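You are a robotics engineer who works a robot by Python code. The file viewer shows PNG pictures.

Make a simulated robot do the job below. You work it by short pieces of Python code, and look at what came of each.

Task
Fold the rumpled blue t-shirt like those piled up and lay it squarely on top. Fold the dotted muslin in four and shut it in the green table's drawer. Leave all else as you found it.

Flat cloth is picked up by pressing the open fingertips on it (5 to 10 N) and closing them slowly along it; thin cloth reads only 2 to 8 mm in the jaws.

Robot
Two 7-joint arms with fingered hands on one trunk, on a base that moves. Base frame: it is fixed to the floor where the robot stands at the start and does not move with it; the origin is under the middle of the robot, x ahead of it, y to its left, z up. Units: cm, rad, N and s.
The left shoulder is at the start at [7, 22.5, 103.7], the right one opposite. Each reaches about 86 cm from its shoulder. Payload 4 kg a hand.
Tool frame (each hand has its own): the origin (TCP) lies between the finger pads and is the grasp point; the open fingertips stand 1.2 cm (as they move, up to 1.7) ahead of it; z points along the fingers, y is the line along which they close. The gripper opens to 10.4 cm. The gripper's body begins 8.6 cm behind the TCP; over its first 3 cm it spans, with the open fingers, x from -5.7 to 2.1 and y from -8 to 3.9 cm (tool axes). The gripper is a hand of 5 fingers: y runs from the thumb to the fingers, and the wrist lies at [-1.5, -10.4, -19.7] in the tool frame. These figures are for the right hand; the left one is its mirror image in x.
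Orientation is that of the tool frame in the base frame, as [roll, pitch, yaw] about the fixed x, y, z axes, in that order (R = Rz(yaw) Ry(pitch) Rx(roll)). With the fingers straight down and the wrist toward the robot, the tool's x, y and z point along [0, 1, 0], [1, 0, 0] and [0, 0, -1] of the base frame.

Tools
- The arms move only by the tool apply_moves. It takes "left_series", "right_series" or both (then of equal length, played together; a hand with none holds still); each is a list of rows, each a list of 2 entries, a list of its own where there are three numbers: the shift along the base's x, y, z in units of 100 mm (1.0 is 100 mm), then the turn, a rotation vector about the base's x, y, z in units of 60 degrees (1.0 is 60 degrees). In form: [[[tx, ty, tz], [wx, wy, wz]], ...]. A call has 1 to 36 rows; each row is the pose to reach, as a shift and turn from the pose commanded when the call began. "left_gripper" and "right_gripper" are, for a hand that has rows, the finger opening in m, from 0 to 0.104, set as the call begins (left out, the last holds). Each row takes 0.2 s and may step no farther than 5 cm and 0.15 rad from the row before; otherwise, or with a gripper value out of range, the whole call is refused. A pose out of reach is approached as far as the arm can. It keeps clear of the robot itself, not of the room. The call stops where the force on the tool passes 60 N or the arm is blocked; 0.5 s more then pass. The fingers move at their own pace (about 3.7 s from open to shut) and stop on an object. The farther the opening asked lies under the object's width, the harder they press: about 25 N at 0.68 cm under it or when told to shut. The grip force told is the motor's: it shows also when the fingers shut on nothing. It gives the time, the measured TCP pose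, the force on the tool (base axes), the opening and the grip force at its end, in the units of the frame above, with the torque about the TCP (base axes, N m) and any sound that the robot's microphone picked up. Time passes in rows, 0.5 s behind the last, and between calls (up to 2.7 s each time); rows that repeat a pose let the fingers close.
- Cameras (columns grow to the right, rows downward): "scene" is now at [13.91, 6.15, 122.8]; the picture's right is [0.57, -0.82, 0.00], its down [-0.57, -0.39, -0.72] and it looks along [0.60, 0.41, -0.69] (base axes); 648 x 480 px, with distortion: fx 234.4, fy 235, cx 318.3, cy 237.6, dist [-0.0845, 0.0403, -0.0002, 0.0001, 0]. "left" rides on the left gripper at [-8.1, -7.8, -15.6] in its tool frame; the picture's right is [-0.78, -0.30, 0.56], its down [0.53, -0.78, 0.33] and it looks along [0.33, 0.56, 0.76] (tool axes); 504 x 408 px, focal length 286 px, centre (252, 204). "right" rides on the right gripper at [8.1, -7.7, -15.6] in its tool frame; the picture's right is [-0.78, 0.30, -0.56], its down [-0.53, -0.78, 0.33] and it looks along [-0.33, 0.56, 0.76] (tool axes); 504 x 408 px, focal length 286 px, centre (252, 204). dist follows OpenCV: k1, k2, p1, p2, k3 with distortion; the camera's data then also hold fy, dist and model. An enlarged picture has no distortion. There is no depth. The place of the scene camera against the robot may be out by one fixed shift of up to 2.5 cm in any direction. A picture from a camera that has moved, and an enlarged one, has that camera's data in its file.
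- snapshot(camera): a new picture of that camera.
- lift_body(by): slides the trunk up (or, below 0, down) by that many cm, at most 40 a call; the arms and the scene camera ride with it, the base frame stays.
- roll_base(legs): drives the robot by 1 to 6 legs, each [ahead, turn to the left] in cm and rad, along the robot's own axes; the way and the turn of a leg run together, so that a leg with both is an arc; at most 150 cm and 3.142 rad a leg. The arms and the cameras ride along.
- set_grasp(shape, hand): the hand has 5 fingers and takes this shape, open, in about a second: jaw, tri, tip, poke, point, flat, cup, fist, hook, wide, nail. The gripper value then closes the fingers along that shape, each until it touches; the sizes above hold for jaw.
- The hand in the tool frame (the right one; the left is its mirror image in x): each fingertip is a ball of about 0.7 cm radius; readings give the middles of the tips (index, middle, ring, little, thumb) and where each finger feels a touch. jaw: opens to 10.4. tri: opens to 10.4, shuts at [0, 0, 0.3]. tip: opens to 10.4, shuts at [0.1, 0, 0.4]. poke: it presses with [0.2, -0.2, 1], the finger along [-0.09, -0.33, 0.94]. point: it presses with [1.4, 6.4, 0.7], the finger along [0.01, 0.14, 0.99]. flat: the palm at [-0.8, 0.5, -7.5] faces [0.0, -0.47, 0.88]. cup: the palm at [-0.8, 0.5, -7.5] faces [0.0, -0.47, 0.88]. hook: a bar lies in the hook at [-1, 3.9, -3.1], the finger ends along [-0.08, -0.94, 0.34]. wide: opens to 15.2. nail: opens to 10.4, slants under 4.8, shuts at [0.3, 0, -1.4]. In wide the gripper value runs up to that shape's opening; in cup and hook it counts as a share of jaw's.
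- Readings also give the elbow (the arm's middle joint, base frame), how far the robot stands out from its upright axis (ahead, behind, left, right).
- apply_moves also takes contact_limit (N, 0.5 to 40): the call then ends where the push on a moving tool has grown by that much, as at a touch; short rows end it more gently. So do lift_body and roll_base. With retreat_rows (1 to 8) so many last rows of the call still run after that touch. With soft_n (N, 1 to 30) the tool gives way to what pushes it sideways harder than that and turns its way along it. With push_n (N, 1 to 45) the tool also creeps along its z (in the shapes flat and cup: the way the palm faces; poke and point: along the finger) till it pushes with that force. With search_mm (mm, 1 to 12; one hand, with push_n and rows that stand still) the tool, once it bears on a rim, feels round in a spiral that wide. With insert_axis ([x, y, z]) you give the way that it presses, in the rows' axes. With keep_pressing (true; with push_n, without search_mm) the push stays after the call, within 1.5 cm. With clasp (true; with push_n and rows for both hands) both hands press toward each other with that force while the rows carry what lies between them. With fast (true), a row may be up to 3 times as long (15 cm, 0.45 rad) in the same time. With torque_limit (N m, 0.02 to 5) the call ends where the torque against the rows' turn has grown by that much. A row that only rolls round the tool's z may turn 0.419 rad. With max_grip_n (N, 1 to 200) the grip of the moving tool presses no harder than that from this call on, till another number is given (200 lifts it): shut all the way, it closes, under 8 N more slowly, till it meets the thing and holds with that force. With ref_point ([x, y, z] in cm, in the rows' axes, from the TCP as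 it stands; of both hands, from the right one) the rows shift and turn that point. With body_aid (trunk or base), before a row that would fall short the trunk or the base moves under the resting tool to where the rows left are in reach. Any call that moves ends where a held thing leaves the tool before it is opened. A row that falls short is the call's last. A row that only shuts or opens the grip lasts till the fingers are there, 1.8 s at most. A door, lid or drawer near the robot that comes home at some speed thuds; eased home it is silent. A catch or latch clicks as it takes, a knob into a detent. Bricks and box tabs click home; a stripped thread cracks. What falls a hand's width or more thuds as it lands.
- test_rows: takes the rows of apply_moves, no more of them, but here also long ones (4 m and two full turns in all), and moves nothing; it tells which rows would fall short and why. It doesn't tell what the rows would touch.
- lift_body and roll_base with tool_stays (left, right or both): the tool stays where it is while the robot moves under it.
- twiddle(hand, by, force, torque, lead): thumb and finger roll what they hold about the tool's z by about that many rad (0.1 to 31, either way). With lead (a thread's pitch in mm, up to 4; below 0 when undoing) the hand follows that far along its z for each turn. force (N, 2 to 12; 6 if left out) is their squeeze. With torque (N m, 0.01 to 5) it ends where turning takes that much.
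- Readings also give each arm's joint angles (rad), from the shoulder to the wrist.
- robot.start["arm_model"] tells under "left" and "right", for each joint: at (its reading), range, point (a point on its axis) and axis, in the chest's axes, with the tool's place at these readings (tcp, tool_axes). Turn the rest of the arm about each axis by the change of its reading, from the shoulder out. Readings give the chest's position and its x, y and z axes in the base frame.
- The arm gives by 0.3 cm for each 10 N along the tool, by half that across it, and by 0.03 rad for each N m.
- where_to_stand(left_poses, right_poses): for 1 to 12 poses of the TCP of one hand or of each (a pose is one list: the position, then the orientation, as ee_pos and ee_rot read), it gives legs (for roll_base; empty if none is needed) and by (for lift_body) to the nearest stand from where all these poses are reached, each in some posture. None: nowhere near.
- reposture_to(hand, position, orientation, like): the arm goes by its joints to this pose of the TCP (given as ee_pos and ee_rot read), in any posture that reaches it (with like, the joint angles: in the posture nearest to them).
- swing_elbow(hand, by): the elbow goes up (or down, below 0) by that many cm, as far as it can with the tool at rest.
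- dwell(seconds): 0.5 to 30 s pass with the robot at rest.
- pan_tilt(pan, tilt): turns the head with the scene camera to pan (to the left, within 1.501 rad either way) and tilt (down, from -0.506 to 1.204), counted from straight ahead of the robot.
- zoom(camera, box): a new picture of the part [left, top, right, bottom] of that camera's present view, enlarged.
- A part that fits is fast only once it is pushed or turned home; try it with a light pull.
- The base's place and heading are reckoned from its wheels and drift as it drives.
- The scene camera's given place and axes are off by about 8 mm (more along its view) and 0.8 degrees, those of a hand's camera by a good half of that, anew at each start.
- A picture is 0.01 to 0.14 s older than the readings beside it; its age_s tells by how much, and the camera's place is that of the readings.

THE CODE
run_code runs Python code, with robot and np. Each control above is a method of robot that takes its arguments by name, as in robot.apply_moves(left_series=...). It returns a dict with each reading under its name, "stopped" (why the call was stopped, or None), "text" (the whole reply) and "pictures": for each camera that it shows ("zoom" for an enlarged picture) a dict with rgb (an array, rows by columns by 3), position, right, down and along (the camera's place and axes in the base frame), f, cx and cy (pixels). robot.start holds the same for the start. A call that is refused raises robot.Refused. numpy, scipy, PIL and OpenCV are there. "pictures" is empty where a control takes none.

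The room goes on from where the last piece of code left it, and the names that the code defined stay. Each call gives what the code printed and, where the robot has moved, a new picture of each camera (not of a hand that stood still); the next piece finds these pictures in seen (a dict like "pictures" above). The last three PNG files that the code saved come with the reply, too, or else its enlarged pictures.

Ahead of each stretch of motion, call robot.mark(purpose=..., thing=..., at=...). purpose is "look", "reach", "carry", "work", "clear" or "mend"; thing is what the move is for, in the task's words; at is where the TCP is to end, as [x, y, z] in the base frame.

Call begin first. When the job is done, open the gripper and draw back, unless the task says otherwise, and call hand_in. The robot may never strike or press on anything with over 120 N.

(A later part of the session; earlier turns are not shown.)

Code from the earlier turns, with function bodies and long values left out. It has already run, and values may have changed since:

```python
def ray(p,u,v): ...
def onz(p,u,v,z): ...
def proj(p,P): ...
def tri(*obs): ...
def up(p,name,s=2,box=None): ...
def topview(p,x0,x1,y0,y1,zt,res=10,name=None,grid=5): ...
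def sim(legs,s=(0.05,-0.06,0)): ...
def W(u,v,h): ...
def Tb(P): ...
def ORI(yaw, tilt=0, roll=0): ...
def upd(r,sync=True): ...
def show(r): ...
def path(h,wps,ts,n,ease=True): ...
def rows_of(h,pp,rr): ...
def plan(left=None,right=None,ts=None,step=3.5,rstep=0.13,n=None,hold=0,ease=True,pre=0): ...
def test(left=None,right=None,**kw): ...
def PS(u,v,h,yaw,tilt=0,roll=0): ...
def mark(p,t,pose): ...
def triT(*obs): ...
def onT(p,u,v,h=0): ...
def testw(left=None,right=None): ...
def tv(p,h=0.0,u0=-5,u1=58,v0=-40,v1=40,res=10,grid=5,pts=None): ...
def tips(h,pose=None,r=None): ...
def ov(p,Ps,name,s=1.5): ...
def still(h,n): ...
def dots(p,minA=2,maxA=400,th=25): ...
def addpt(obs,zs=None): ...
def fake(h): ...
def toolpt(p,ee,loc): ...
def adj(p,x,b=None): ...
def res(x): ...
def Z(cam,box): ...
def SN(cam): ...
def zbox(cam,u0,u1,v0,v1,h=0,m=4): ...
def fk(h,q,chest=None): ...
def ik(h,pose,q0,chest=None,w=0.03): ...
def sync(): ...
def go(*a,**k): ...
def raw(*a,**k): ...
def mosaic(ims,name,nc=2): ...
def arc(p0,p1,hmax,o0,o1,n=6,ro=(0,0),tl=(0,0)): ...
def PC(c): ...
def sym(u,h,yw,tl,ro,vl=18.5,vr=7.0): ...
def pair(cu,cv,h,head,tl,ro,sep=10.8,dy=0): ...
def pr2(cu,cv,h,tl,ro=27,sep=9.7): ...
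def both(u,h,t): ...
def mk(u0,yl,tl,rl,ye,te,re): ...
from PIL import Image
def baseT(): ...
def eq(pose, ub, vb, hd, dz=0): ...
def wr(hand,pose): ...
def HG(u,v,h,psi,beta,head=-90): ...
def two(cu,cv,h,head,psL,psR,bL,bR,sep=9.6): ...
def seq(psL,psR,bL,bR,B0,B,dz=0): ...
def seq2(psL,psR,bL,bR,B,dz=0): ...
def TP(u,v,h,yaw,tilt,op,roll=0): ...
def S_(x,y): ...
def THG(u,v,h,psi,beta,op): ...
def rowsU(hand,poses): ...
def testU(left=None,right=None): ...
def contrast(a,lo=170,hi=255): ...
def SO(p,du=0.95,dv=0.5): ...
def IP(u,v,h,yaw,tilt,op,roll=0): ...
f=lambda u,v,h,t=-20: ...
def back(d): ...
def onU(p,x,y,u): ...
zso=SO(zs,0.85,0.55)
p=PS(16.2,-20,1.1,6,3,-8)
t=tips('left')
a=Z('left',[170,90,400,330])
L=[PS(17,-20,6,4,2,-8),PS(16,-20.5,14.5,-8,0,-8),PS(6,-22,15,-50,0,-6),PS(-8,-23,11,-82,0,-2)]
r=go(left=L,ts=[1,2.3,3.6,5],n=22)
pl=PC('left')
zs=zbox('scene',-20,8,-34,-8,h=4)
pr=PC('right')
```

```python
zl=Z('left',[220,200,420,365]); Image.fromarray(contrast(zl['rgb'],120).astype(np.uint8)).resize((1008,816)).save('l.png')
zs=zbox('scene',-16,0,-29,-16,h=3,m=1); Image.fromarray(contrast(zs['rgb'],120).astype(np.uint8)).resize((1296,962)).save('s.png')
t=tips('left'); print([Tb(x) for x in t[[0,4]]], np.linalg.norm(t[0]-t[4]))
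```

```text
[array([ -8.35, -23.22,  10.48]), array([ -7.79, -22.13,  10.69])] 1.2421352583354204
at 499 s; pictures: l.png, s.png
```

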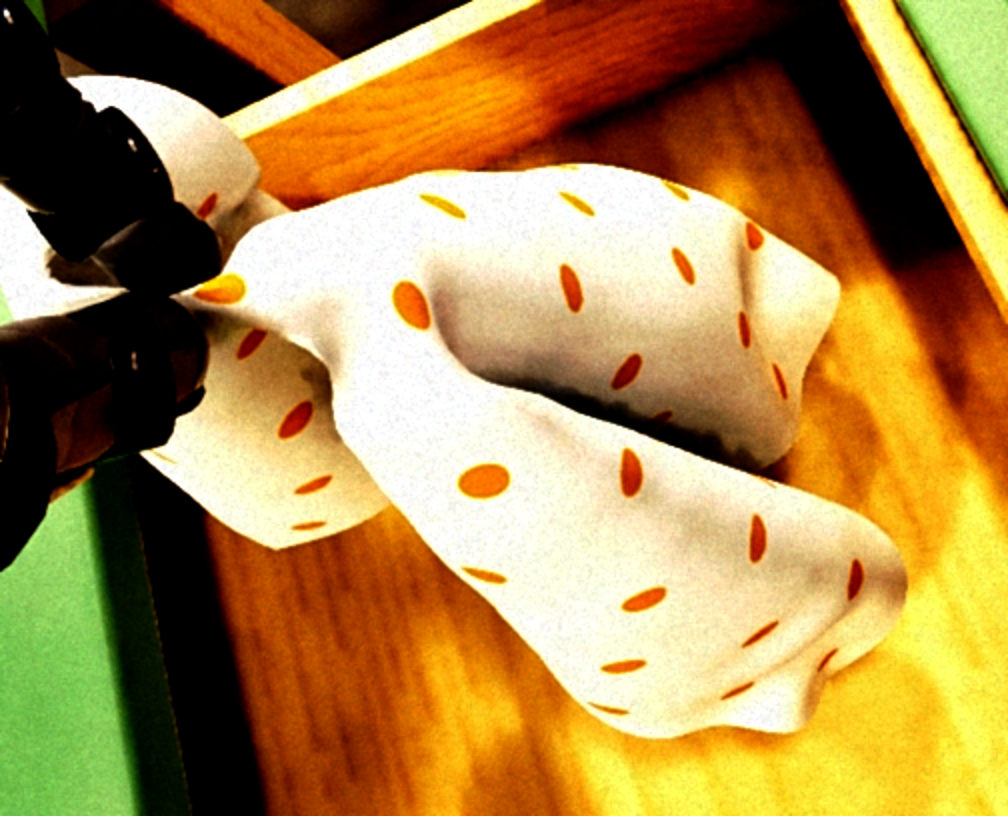

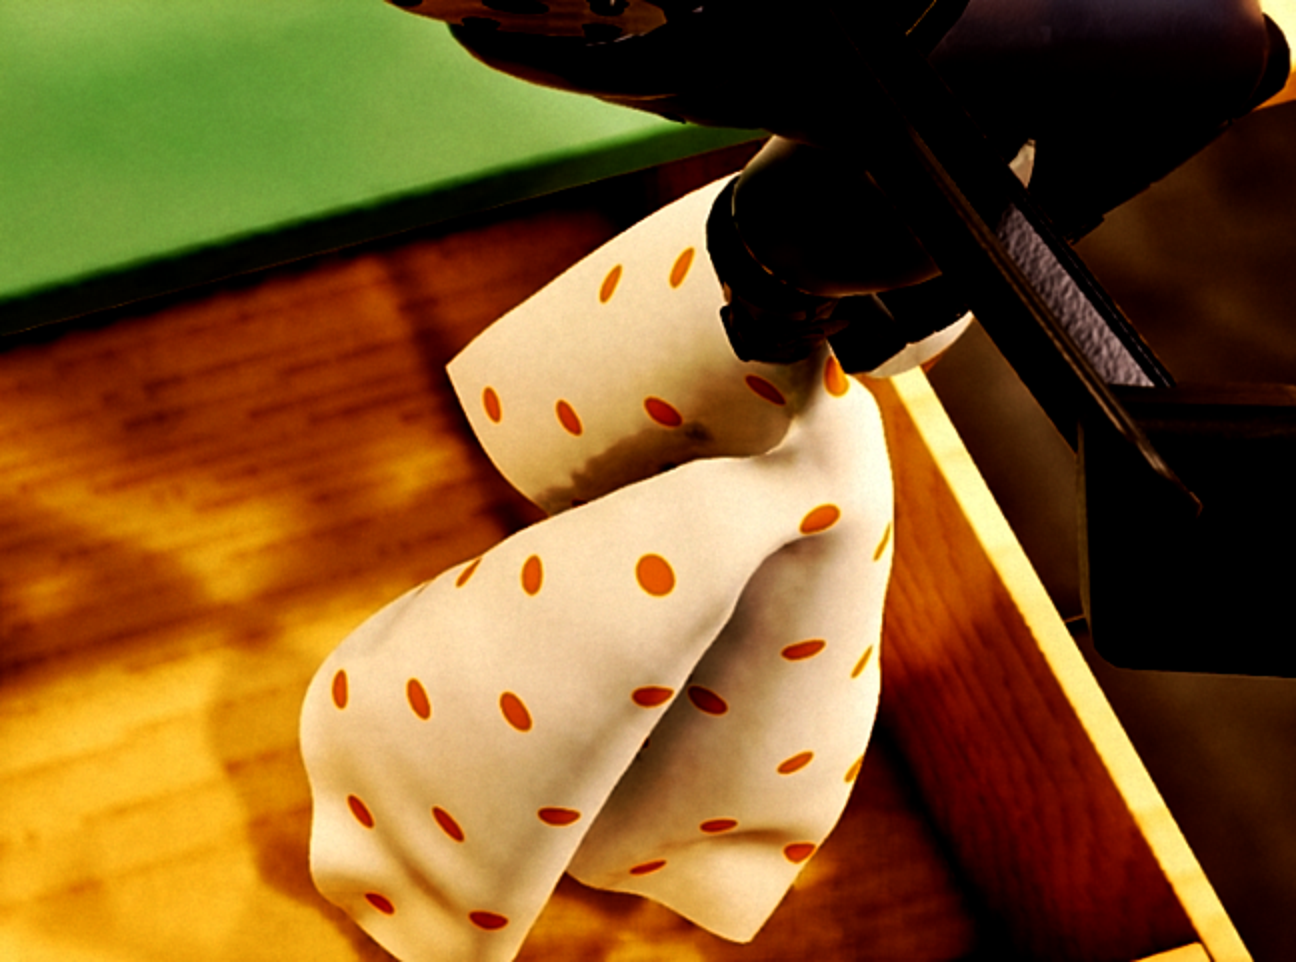

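```python
mark('work',"green table's drawer: pull it open",PS(-26.5,-16.8,-7.8,6,81,0))
r=go(right=[PS(-26.5,-16.85,-7.8,6,81,0)],n=6,contact_limit=15,soft_n=6)
L=[PS(-4,-23,21,-55,0,-3),PS(10,-21,24.5,-15,0,-4),PS(15.5,-17,23,0,0,-5)]
mark('mend','dotted muslin: lay it out again',PS(15.5,7,2,0))
r=go(left=L,ts=[1,2.1,3],n=15)
zs=zbox('scene',2,28,-32,-2,h=10); Image.fromarray(contrast(zs['rgb'],60).astype(np.uint8)).resize((972,720)).save('s.png')
pl=PC('left'); Image.fromarray(contrast(pl['rgb'],60).astype(np.uint8)).resize((1008,816)).save('l.png')
```

```text
t=501.5 stopped=None
 left: T[ -8.12 -23.01  10.85] F[0.3, -1.2, 0.3] w=0.0 g=19.6 q=[ 1.3  -0.02 -1.63  1.72  0.92 -1.02  0.7 ] elb=[ 3.98 16.4  31.6 ]
 right: T[-26.36 -16.87  -7.83] F[14.4, -0.1, -0.2] w=1.46 g=25.1 q=[-0.65  0.33 -0.34  1.1   0.11  1.67  0.01] elb=[-57.3  -21.15  14.3 ]
  > right joints allow a turn about the tool's z of: [5.76, -5.934]
  right_touch: [[0.73, 1.31, -0.41], [-0.78, 0.97, 0.27], None, None, [0.02, -1.21, -0.06]]
t=505.8 stopped=None
 left: T[ 15.45 -16.96  23.04] F[-0.7, -0.8, -0.1] w=0.0 g=20.1 q=[ 1.6   0.02 -1.54  1.41  0.94 -1.59  1.67] elb=[ 5.52 17.29 41.4 ]
 right: T[-26.41 -16.86  -7.81] F[13.1, 0.1, 1.5] w=1.45 g=24.8 q=[-0.65  0.33 -0.34  1.1   0.11  1.67  0.01] elb=[-57.31 -21.25  14.3 ]
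  > left joints allow a turn about the tool's z of: [2.618, -1.047]
  right_touch: [[0.76, 1.2, -0.41], [-0.69, 1.03, 0.34], None, None, [0.03, -1.21, -0.08]]
at 507 s; pictures: scene, right, left, s.png, l.png
```

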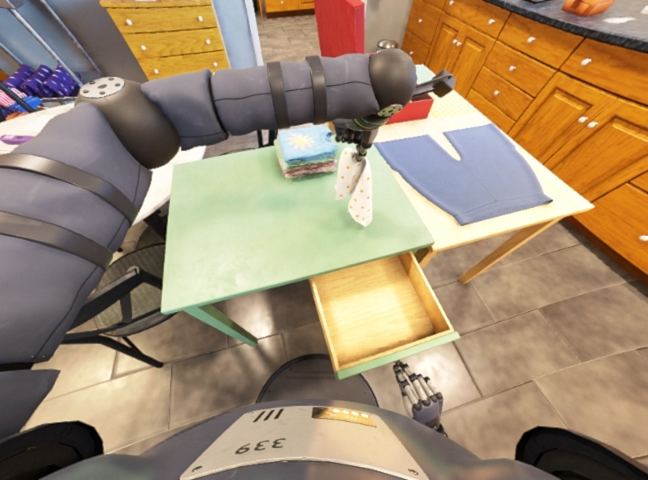

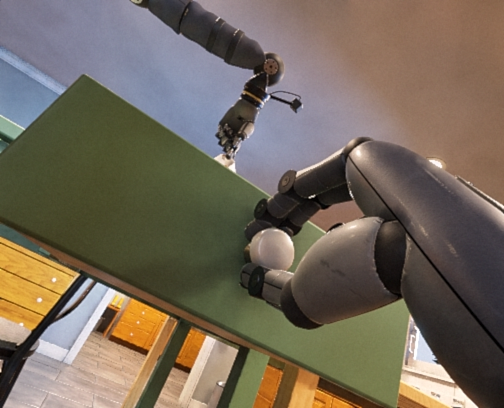

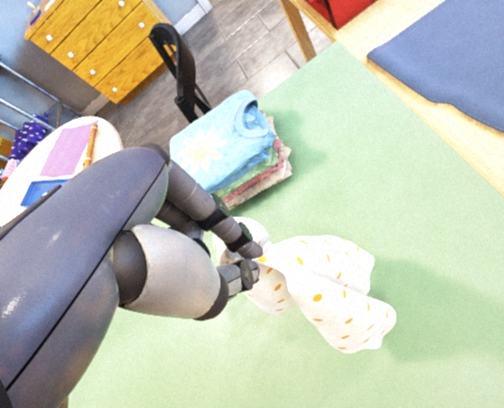

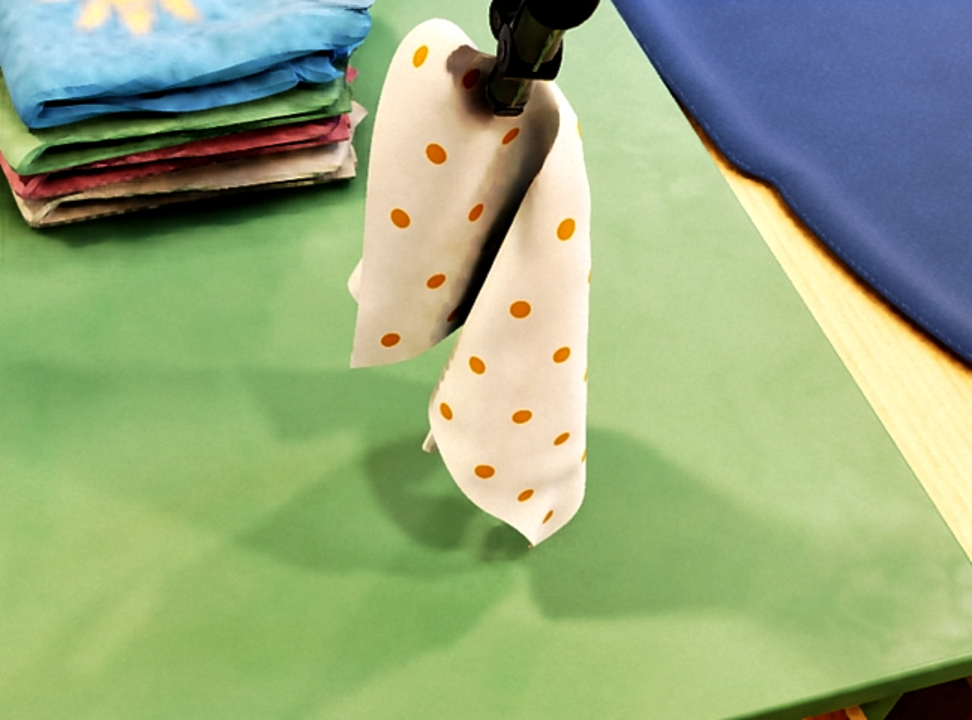

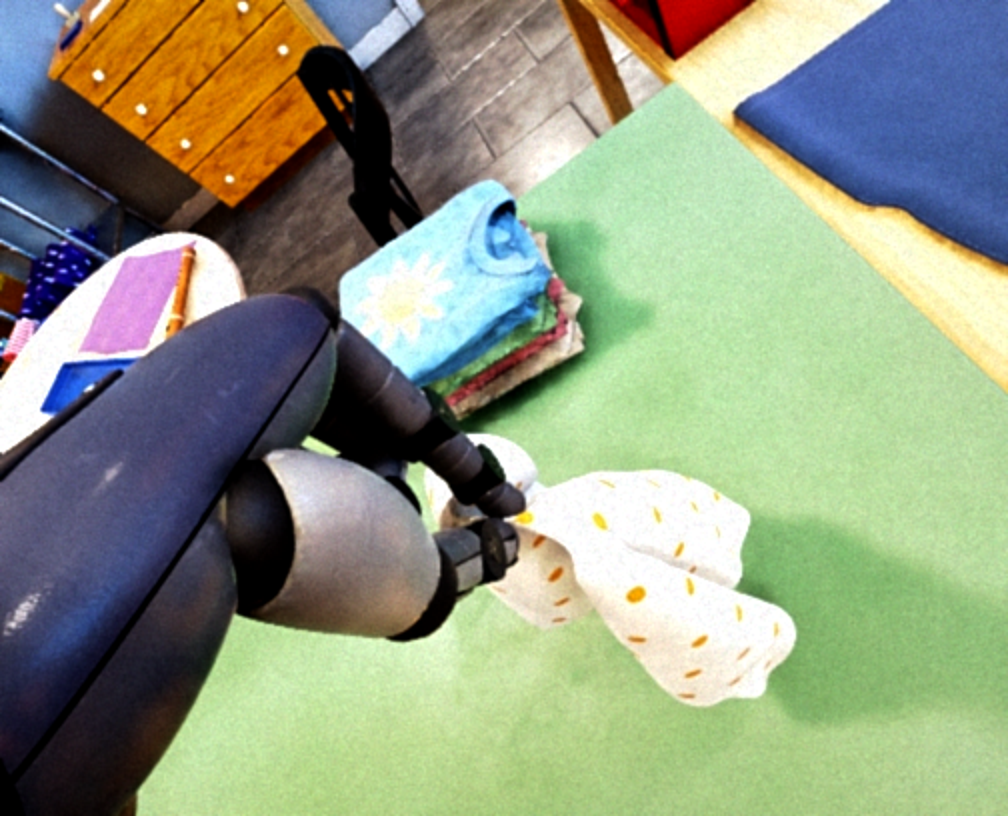

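```python
L=[PS(15.5,-11,19.5,0,0,-5),PS(15.5,-2,15,0,0,-3),PS(15.5,3.5,11.5,0,0,0),PS(15.5,6,6,0,0,0),PS(15.5,7.5,2.3,0,0,0)]
r=go(left=L,ts=[1,2.2,3,3.7,4.3],n=15)
zs=zbox('scene',-1,32,-22,20,h=1); Image.fromarray(contrast(zs['rgb'],100).astype(np.uint8)).resize((1296,962)).save('s.png')
pl=PC('left'); Image.fromarray(contrast(pl['rgb'],100).astype(np.uint8)).resize((1008,816)).save('l.png')
```

```text
t=511.7 stopped=None
 left: T[15.44  7.52  2.33] F[0.8, 0.3, 1.0] w=0.0 g=20.7 q=[ 1.29  0.65 -1.83  1.91  0.54 -1.34  1.8 ] elb=[ 4.2  38.29 32.6 ]
 right: T[-26.44 -16.85  -7.81] F[12.4, -0.1, 1.3] w=1.45 g=25.0 q=[-0.65  0.33 -0.34  1.1   0.11  1.67  0.01] elb=[-57.31 -21.25  14.3 ]
  > left joints allow a turn about the tool's z of: [1.222, -1.745]
  right_touch: [[0.72, 1.2, -0.5], [-0.75, 0.97, 0.25], None, None, [-0.08, -1.23, -0.09]]
at 512 s; pictures: scene, left, s.png, l.png
```

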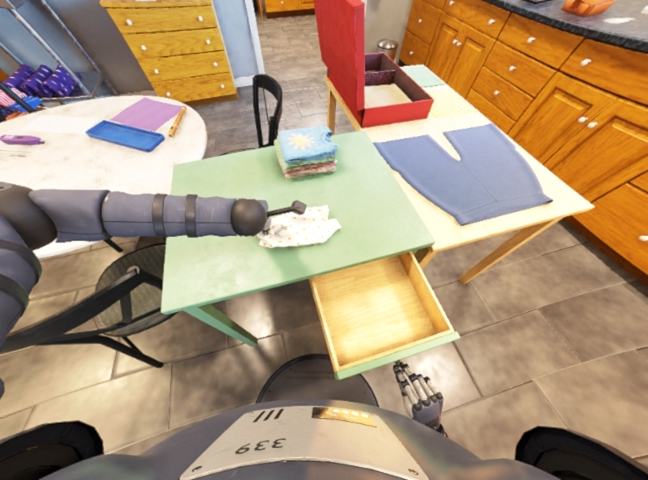

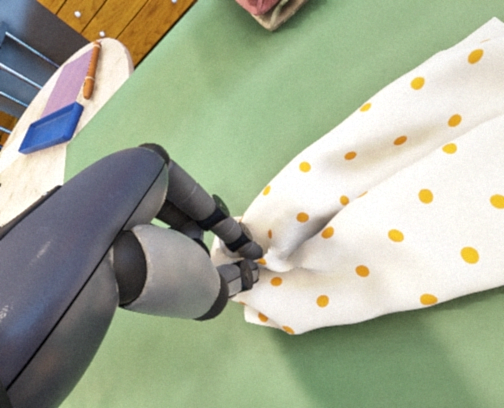

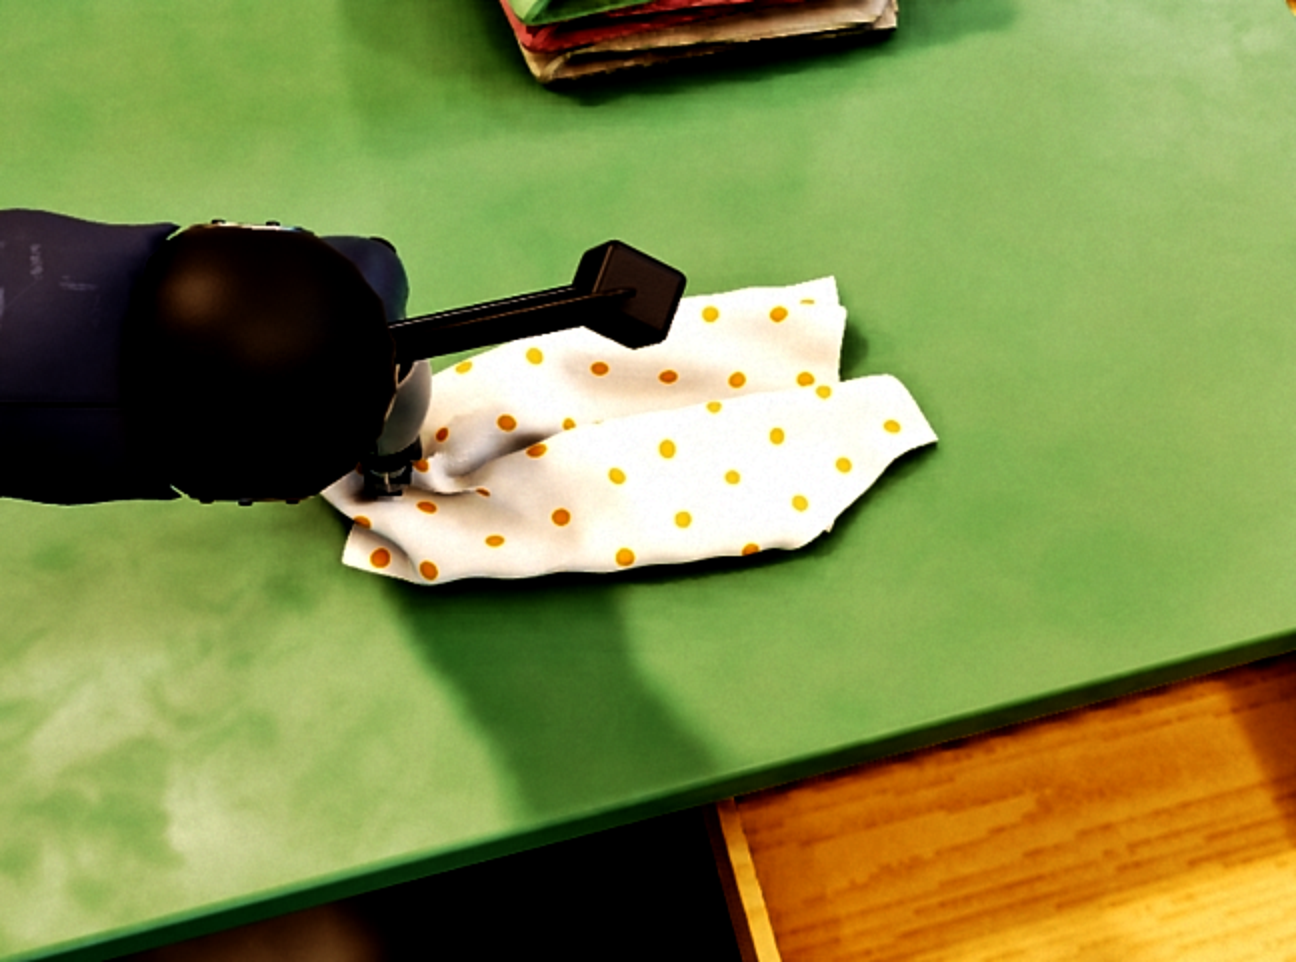

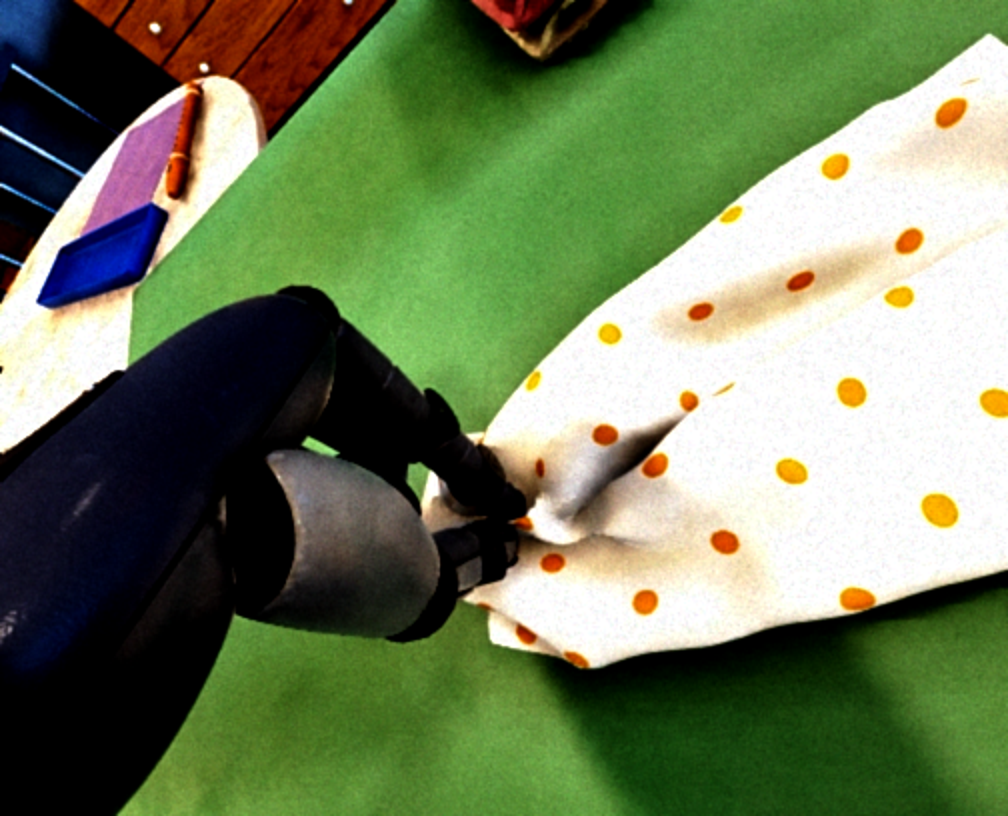

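```python
z2=SO(zbox('scene',7,27,-20,-4,h=1,m=1),0.85,0.55); Image.fromarray(contrast(z2['rgb'],150).astype(np.uint8)).resize((1296,962)).save('s.png')
a=tv(SO(zs,0.85,0.55),0.8,2,30,-22,16,res=28,grid=2); Image.fromarray(contrast(np.array(a),100).astype(np.uint8)).save('m.png')
```

```text
at 512 s; pictures: s.png, m.png
```

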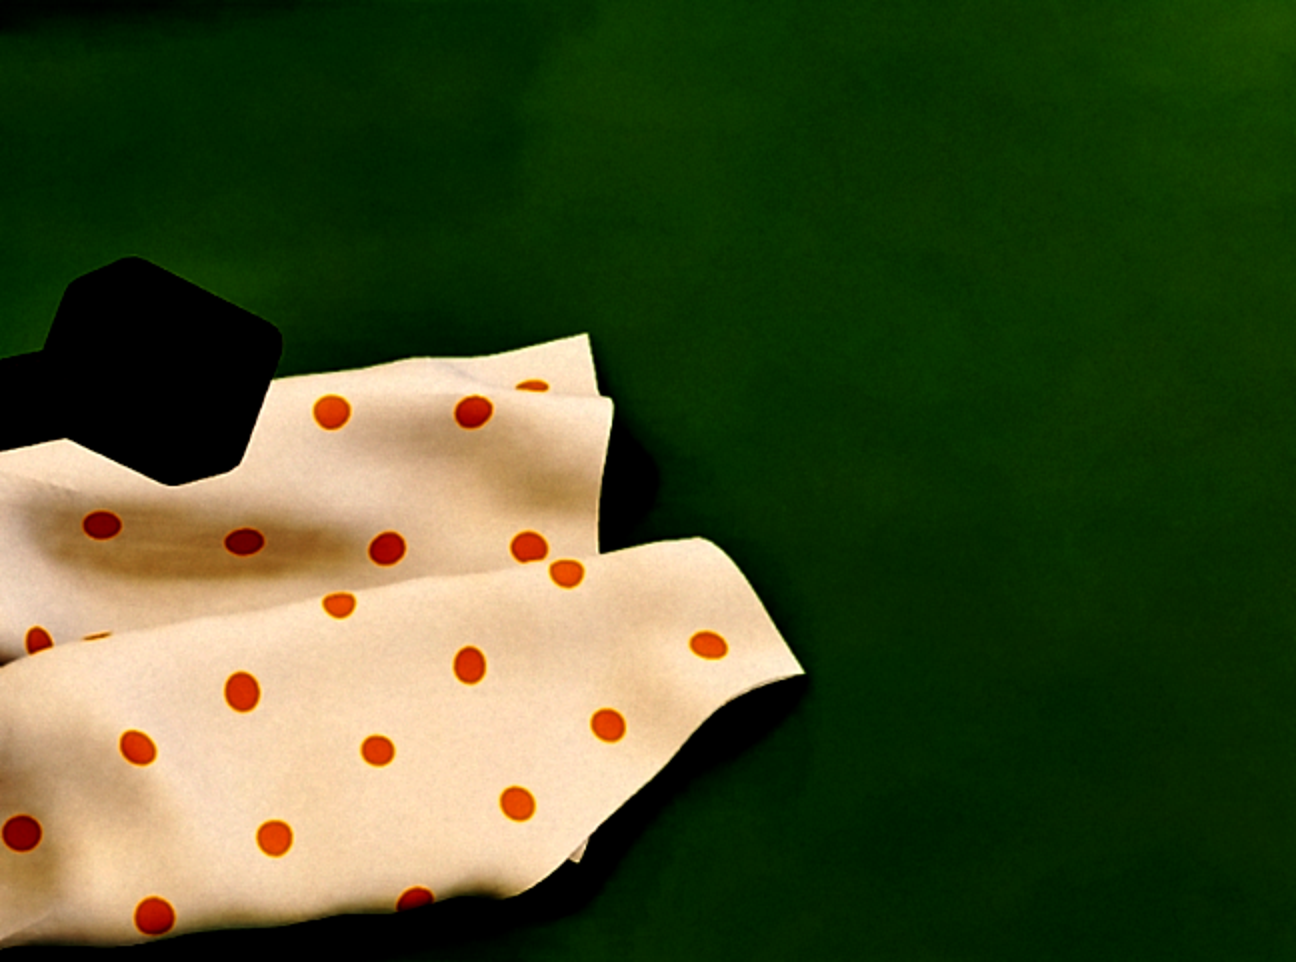

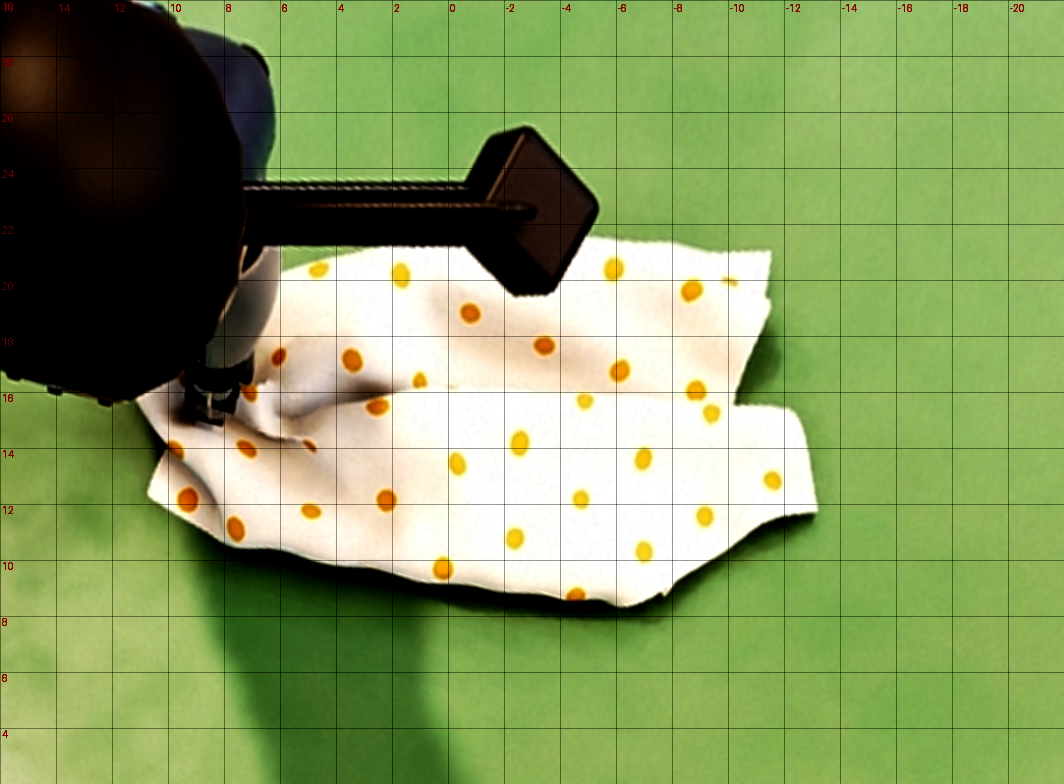

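```python
mark('clear','dotted muslin: let go',PS(20,-5,8,-60))
L=[PS(15.5,7.5,3.2,0,0,0),PS(16,6.5,7.5,-12,0,0),PS(20,-4,8,-65,0,3)]
R=[PS(-26.2,-16.85,-7.8,6,81,0),PS(-26.0,-16.85,-7.8,6,81,0),PS(-26.0,-16.85,-7.8,6,81,0)]
r=go(left=L,right=R,ts=[1.3,2.3,4.3],n=15,lg=3.3)
pl=PC('left'); Image.fromarray(contrast(pl['rgb'],100).astype(np.uint8)).resize((1008,816)).save('l.png')
```

```text
t=517.1 stopped=None
 left: T[20.07 -3.97  7.92] F[1.0, -1.6, 0.8] w=3.49 g=0.0 q=[ 1.56  0.49 -1.95  1.53  1.31 -0.56  0.33] elb=[ 6.65 32.89 39.5 ]
 right: T[-26.38 -16.84  -7.76] F[5.9, -1.9, 1.0] w=1.48 g=25.7 q=[-0.64  0.33 -0.34  1.1   0.11  1.67  0.01] elb=[-57.2  -21.16  14.4 ]
  > left joints allow a turn about the tool's z of: [0.0, -2.967]
  > right joints allow a turn about the tool's z of: [5.76, -5.934]
  right_touch: [[0.8, 1.23, -0.5], [-0.59, 0.85, 0.39], None, None, [-0.01, -1.17, -0.23]]
at 517 s; pictures: scene, left, l.png
```

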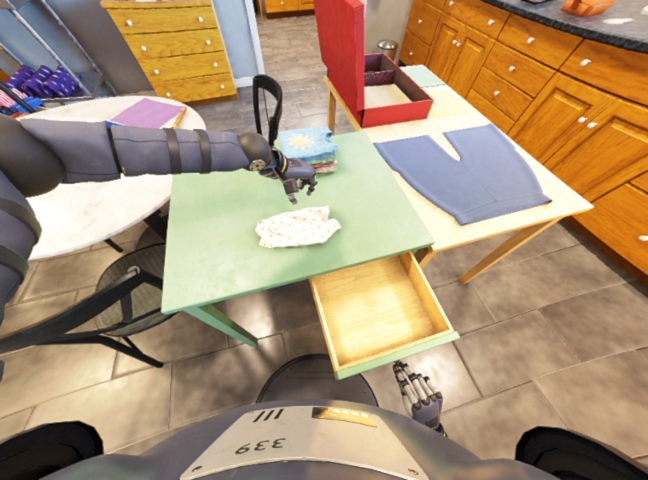

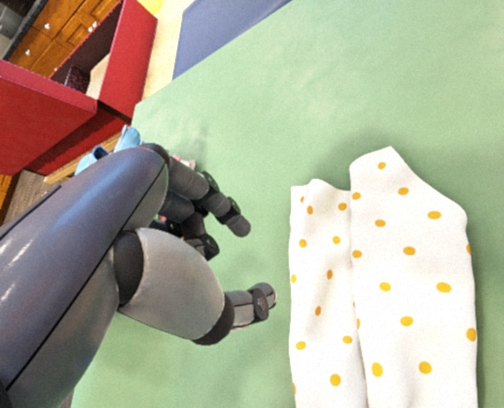

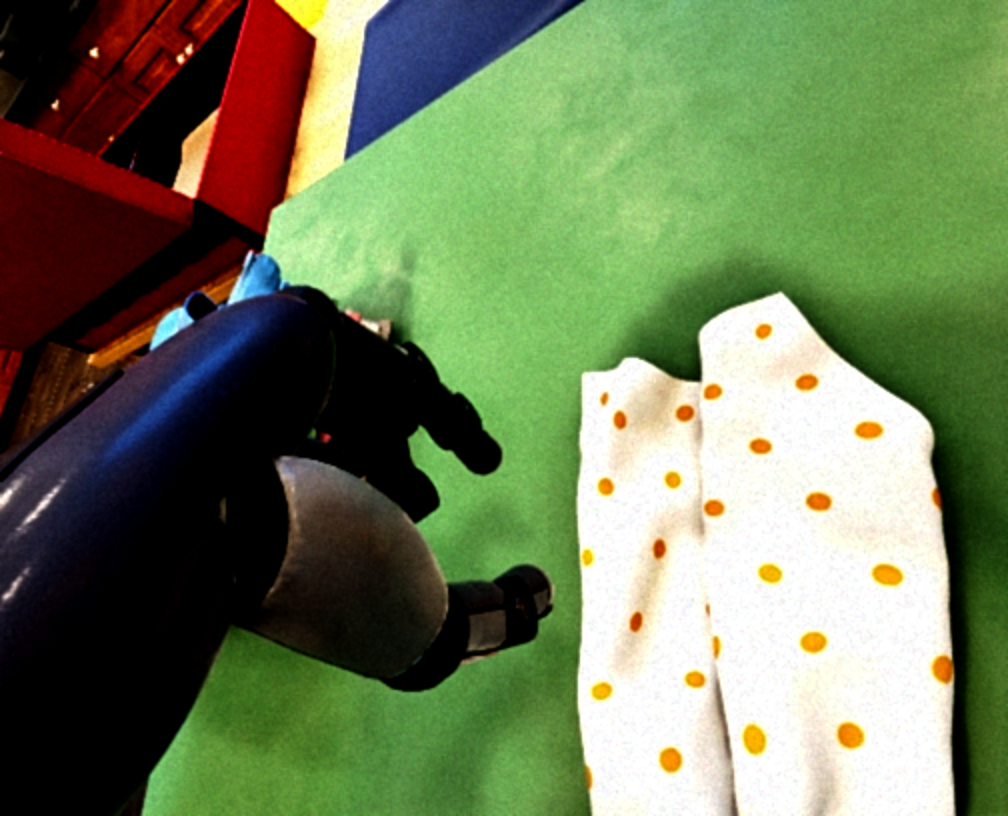

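```python
R=[PS(-26.3,-16.85,-7.8,6,81,0),PS(-26.4,-16.85,-7.8,6,81,0),PS(-30.5,-17.3,-7,8,78,0),PS(-29,-19,3,22,55,0),PS(-12,-19,8,50,22,0),PS(6,-14,8,80,3,0)]
mark('reach','dotted muslin: near trailing corner',PS(12,-12,2,90))
r=go(right=R,ts=[0.5,1.1,1.9,3,4.2,5.4],n=28,rg=5)
r=robot.set_grasp(shape='tip',hand='right'); upd(r); sync()
zl=Z('left',[275,130,485,300]); z2=SO(zbox('scene',7,27,-20,-4,h=1,m=1),0.85,0.55); pr=PC('right')
mosaic([Image.fromarray(contrast(zl['rgb'],130).astype(np.uint8)).resize((648,525)),Image.fromarray(contrast(z2['rgb'],150).astype(np.uint8))],'m.png')
Image.fromarray(contrast(pr['rgb'],100).astype(np.uint8)).resize((1008,816)).save('r.png')
```

```text
t=525.9 stopped=None
 left: T[20.04 -3.92  8.  ] F[1.2, -0.9, 0.8] w=3.49 g=0.0 q=[ 1.56  0.49 -1.95  1.53  1.31 -0.56  0.33] elb=[ 6.65 32.89 39.6 ]
 right: T[  5.78 -13.82   8.29] F[0.3, 0.1, 0.9] w=4.96 g=0.0 q=[ 0.68  0.5  -0.65  1.66 -1.76  1.5   2.21] elb=[-22.67 -35.33  18.5 ]
  > right joints allow a turn about the tool's z of: [1.047, -5.585]
at 527 s; pictures: scene, right, m.png, r.png
```

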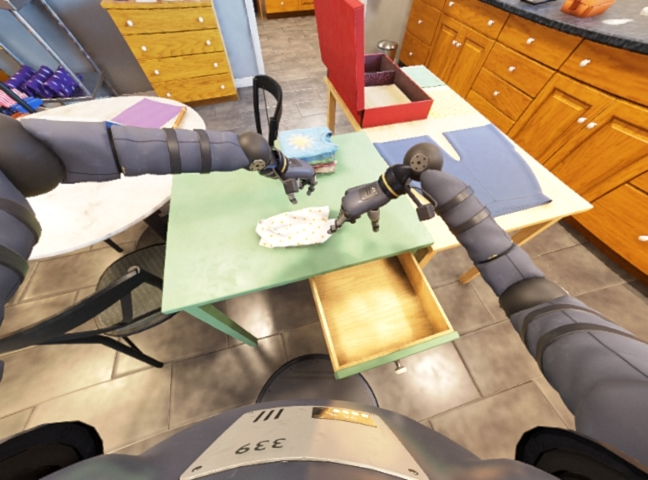

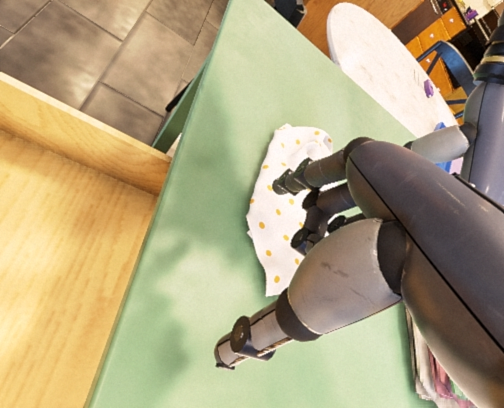

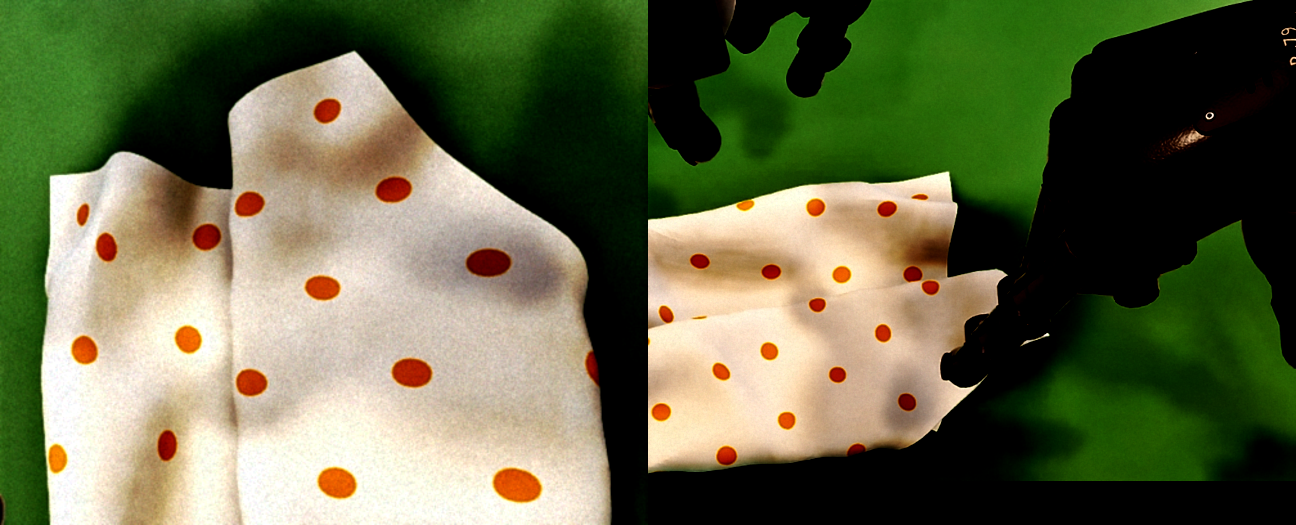

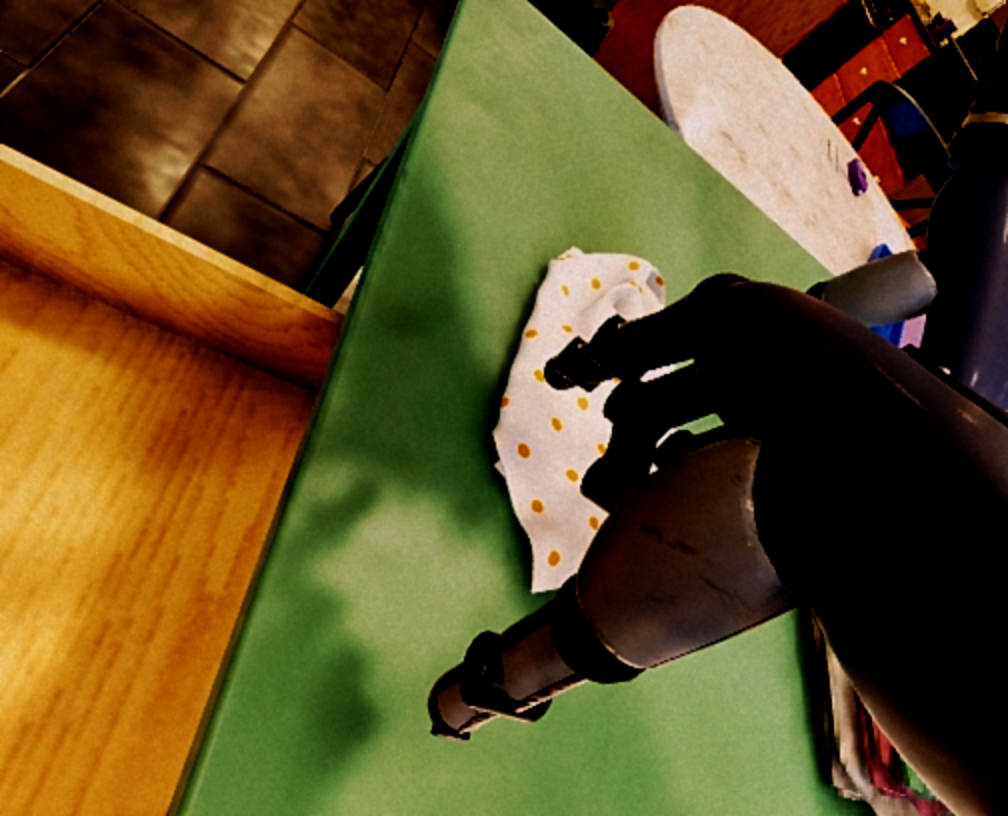

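```python
k=504/648
def A(x,y): return (zl,x*k,y*408/525)
def B_(x,y): return (z2,x-648,y)
print('Y1',triT(A(354,51),(pr,266,296)), triT(A(354,51),B_(1049,336)))
print('d near Y1',triT(A(327,110),(pr,277,279)))
print('d2',triT(A(393,189),(pr,268.5,253)))
print('d3',triT(A(488,262),(pr,261.5,225.5),B_(907,402)))
print('d4',triT(A(322,288),B_(883,333)))
print('lobe fold',triT(A(232,108),B_(998,270)))
print('Y2',triT(A(50,176),B_(948,172)))
print('Y2 ridge',triT(A(120,153),B_(957,204)))
print('dY2',triT(A(82,214),B_(919,198)), triT(A(106,246),B_(887,208)), triT(A(206,236),B_(912,274)), triT(A(84,349),B_(816,207)), triT(A(188,339),B_(841,274)))
zr=Z('right',[230,190,330,310]); Image.fromarray(contrast(zr['rgb'],80).astype(np.uint8)).resize((1008,816)).save('r.png')
```

```text
Y1 (array([ 12.44, -13.77,  -0.16]), [0.19, 0.19]) (array([ 12.22, -13.45,   0.07]), [0.05, 0.05])
d near Y1 (array([ 13.17, -11.95,   0.42]), [0.2, 0.2])
d2 (array([11.93, -9.51,  0.26]), [0.17, 0.17])
d3 (array([10.23, -7.12,  0.84]), [0.16, 0.19, 0.1])
d4 (array([13.5 , -6.98,  0.89]), [0.0, 0.0])
lobe fold (array([ 15.22, -12.22,   0.95]), [0.04, 0.04])
Y2 (array([ 21.39, -12.01,  -0.08]), [0.04, 0.04])
Y2 ridge (array([ 18.19, -11.34,   1.75]), [0.02, 0.02])
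dY2 (array([ 20.16, -10.38,   0.19]), [0.04, 0.04]) (array([18.51, -8.52,  2.09]), [0.01, 0.01]) (array([16.44, -9.01,  0.21]), [0.02, 0.02]) (array([19.07, -5.74,  2.37]), [0.01, 0.01]) (array([17.05, -6.21,  0.38]), [0.0, 0.0])
at 527 s; pictures: r.png
```

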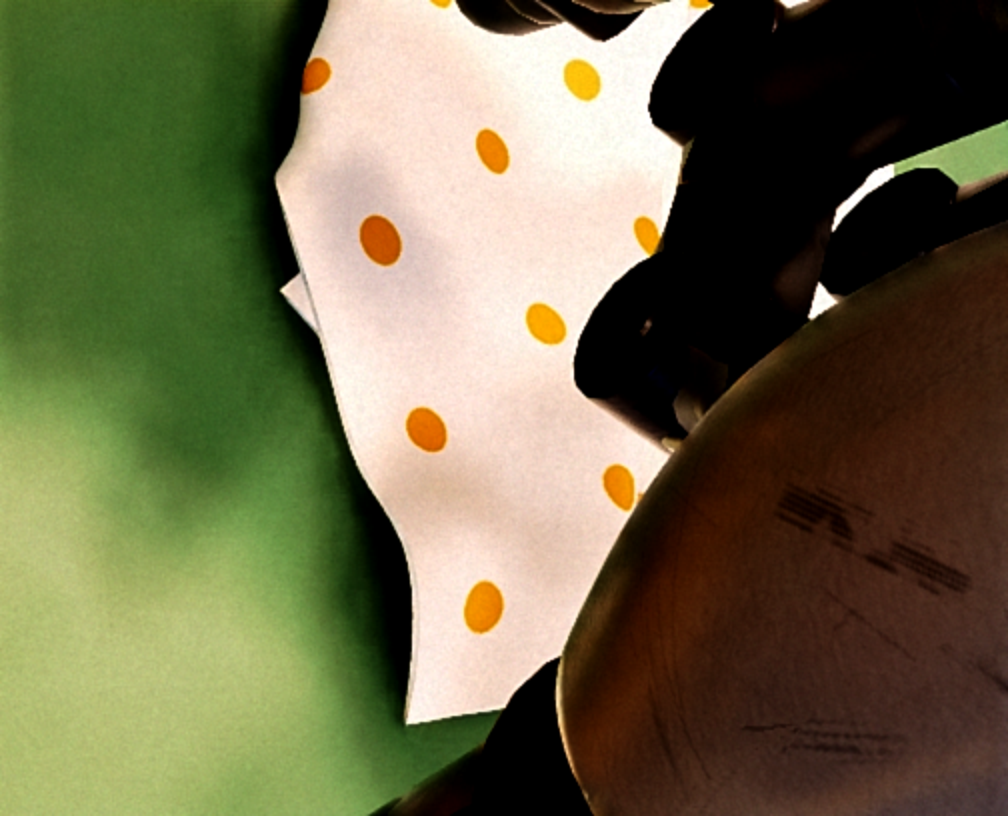

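```python
fl=lambda u,v,h: IP(u,v,h,-90,-10,3.3,-5)
fr=lambda u,v,h: IP(u,v,h,90,-10,4.0,-16)
L=[fl(21,-9.5,5),fl(20.4,-10.7,2.6),fl(20.4,-10.7,1.5)]
R=[fr(10.5,-11.5,5),fr(13.0,-11.9,2.6),fr(13.0,-11.9,1.5)]
mark('mend','dotted muslin: spread it out',R[-1])
r=go(left=L,right=R,ts=[2,3,3.6],n=12,lg=3.3,rg=4.0)
r=go(left=[fl(20.4,-10.7,0.6)],right=[fr(13.0,-11.9,0.6)],n=3,hold=2)
for h in ('left','right'):
    t=tips(h); print(h,[Tb(x) for x in t[[0,4]]])
z2=zbox('scene',7,27,-20,-4,h=1,m=1); pr=PC('right'); pl=PC('left')
mosaic([Image.fromarray(pl['rgb']),Image.fromarray(pr['rgb']),Image.fromarray(z2['rgb']).resize((504,374))],'m.png')
```

```text
t=530.4 stopped=None
 left: T[20.52 -8.45  2.22] F[1.9, 0.9, 1.7] w=3.49 g=0.0 q=[ 1.34  0.15 -1.75  0.85  1.93 -0.93 -0.73] elb=[ 5.7  22.01 32.8 ]
 right: T[ 12.91 -14.49   2.29] F[0.6, -2.1, 1.3] w=4.17 g=0.0 q=[ 0.74  0.4  -0.82  1.47 -2.02  1.34  1.88] elb=[-19.69 -32.93  18.9 ]
  > left joints allow a turn about the tool's z of: [0.349, -1.745]
  > right joints allow a turn about the tool's z of: [1.047, -4.538]
t=531.8 stopped=None
 left: T[20.36 -8.53  1.46] F[2.1, 0.1, 2.4] w=3.08 g=0.1 q=[ 1.32  0.15 -1.74  0.83  1.93 -0.93 -0.75] elb=[ 5.55 21.73 32.2 ]
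 right: T[ 12.85 -14.42   1.59] F[1.1, -1.0, 4.9] w=3.88 g=0.0 q=[ 0.74  0.4  -0.82  1.46 -2.02  1.32  1.86] elb=[-19.78 -32.82  18.7 ]
  > left joints allow a turn about the tool's z of: [0.349, -1.745]
  > right joints allow a turn about the tool's z of: [1.047, -4.538]
left [array([ 20.33, -10.65,   0.61]), array([20.35, -6.08,  1.52])]
right [array([ 12.97, -11.78,   0.74]), array([ 12.95, -17.21,   1.79])]
at 532 s; pictures: scene, right, left, m.png
```

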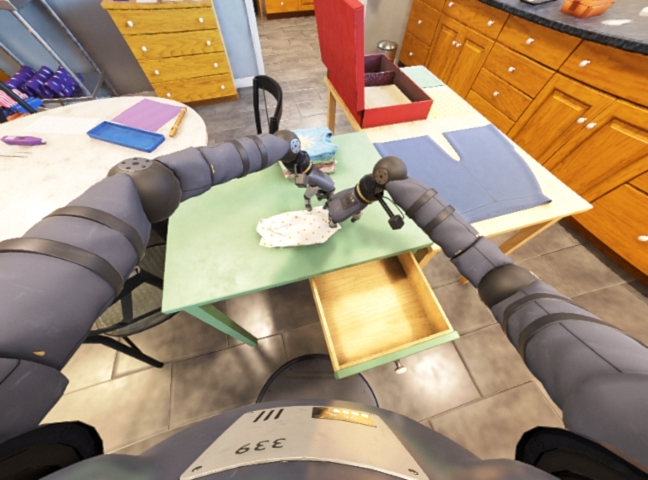

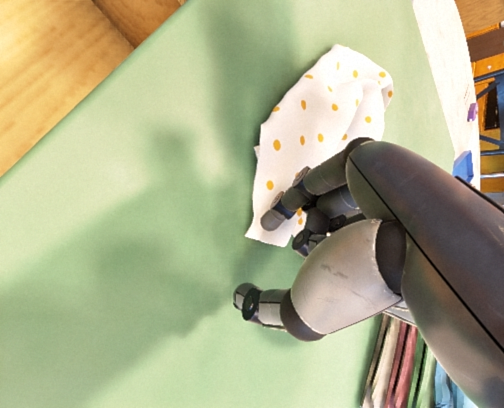

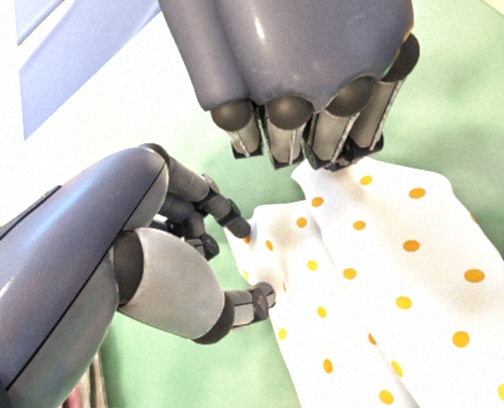

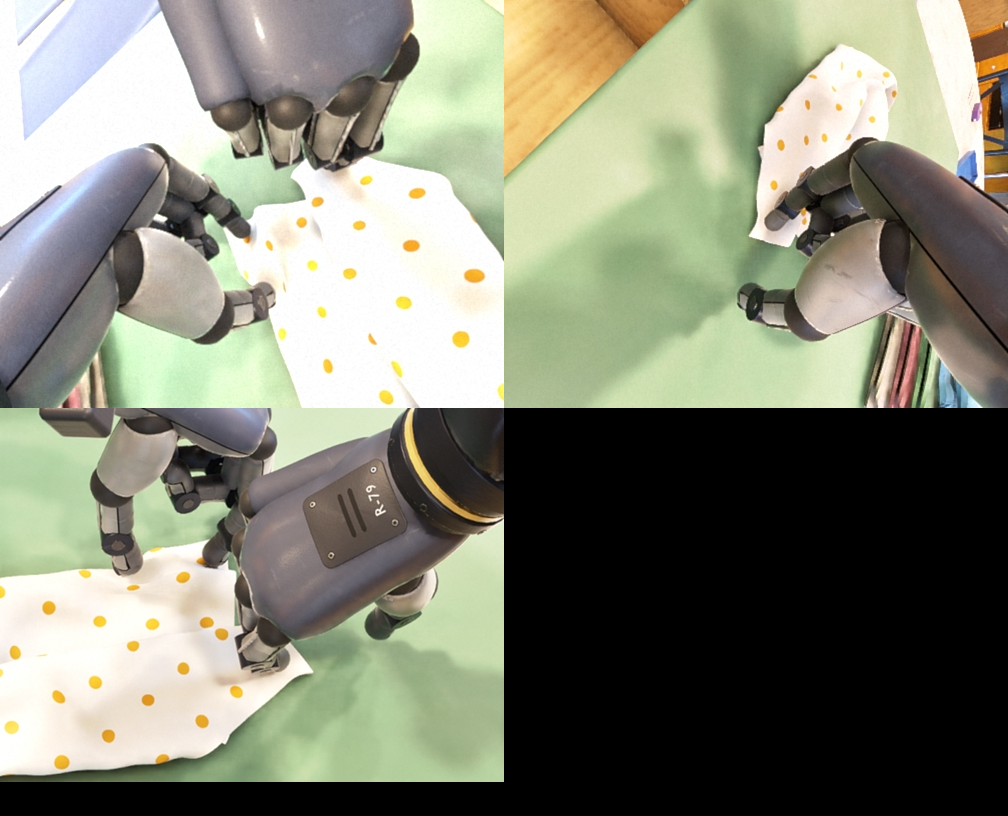

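```python
L=[IP(20.9,-10.7,0.47,-90,-10,3.1,-3),IP(25.7,-10.3,0.47,-90,-10,3.1,12)]
R=[IP(12.0,-11.9,0.55,90,-10,3.9,-15),IP(3.6,-11.0,0.55,90,-10,3.9,-3)]
r=go(left=L,right=R,ts=[1,5],n=11)
for h in ('left','right'):
    t=tips(h); print(h,[Tb(x) for x in t[[0,4]]])
z2=SO(zbox('scene',-1,31,-18,14,h=1,m=1),0.85,0.55); pr=PC('right'); pl=PC('left')
Image.fromarray(contrast(z2['rgb'],100).astype(np.uint8)).resize((1296,962)).save('s.png')
mosaic([Image.fromarray(contrast(pl['rgb'],80).astype(np.uint8)),Image.fromarray(contrast(pr['rgb'],80).astype(np.uint8))],'m.png')
```

```text
t=534.7 stopped=None
 left: T[25.58 -8.24  1.44] F[-0.9, 0.0, 6.9] w=3.2 g=0.1 q=[ 1.36  0.16 -1.83  0.87  1.77 -0.72 -0.75] elb=[ 5.81 22.1  33.3 ]
 right: T[  3.69 -13.59   1.57] F[2.6, 0.2, 5.4] w=4.11 g=0.1 q=[ 0.65  0.48 -0.82  1.68 -1.98  1.5   2.1 ] elb=[-23.05 -34.47  17.5 ]
  > left joints allow a turn about the tool's z of: [0.349, -0.175]
  > right joints allow a turn about the tool's z of: [1.047, -5.585]
  left_touch: [[-0.3, 2.56, 1.2], None, None, None, None]
left [array([ 25.65, -10.5 ,   0.65]), array([25.66, -5.79,  1.51])]
right [array([  3.75, -10.97,   0.68]), array([  3.7 , -16.39,   1.78])]
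at 535 s; pictures: scene, right, left, s.png, m.png
```

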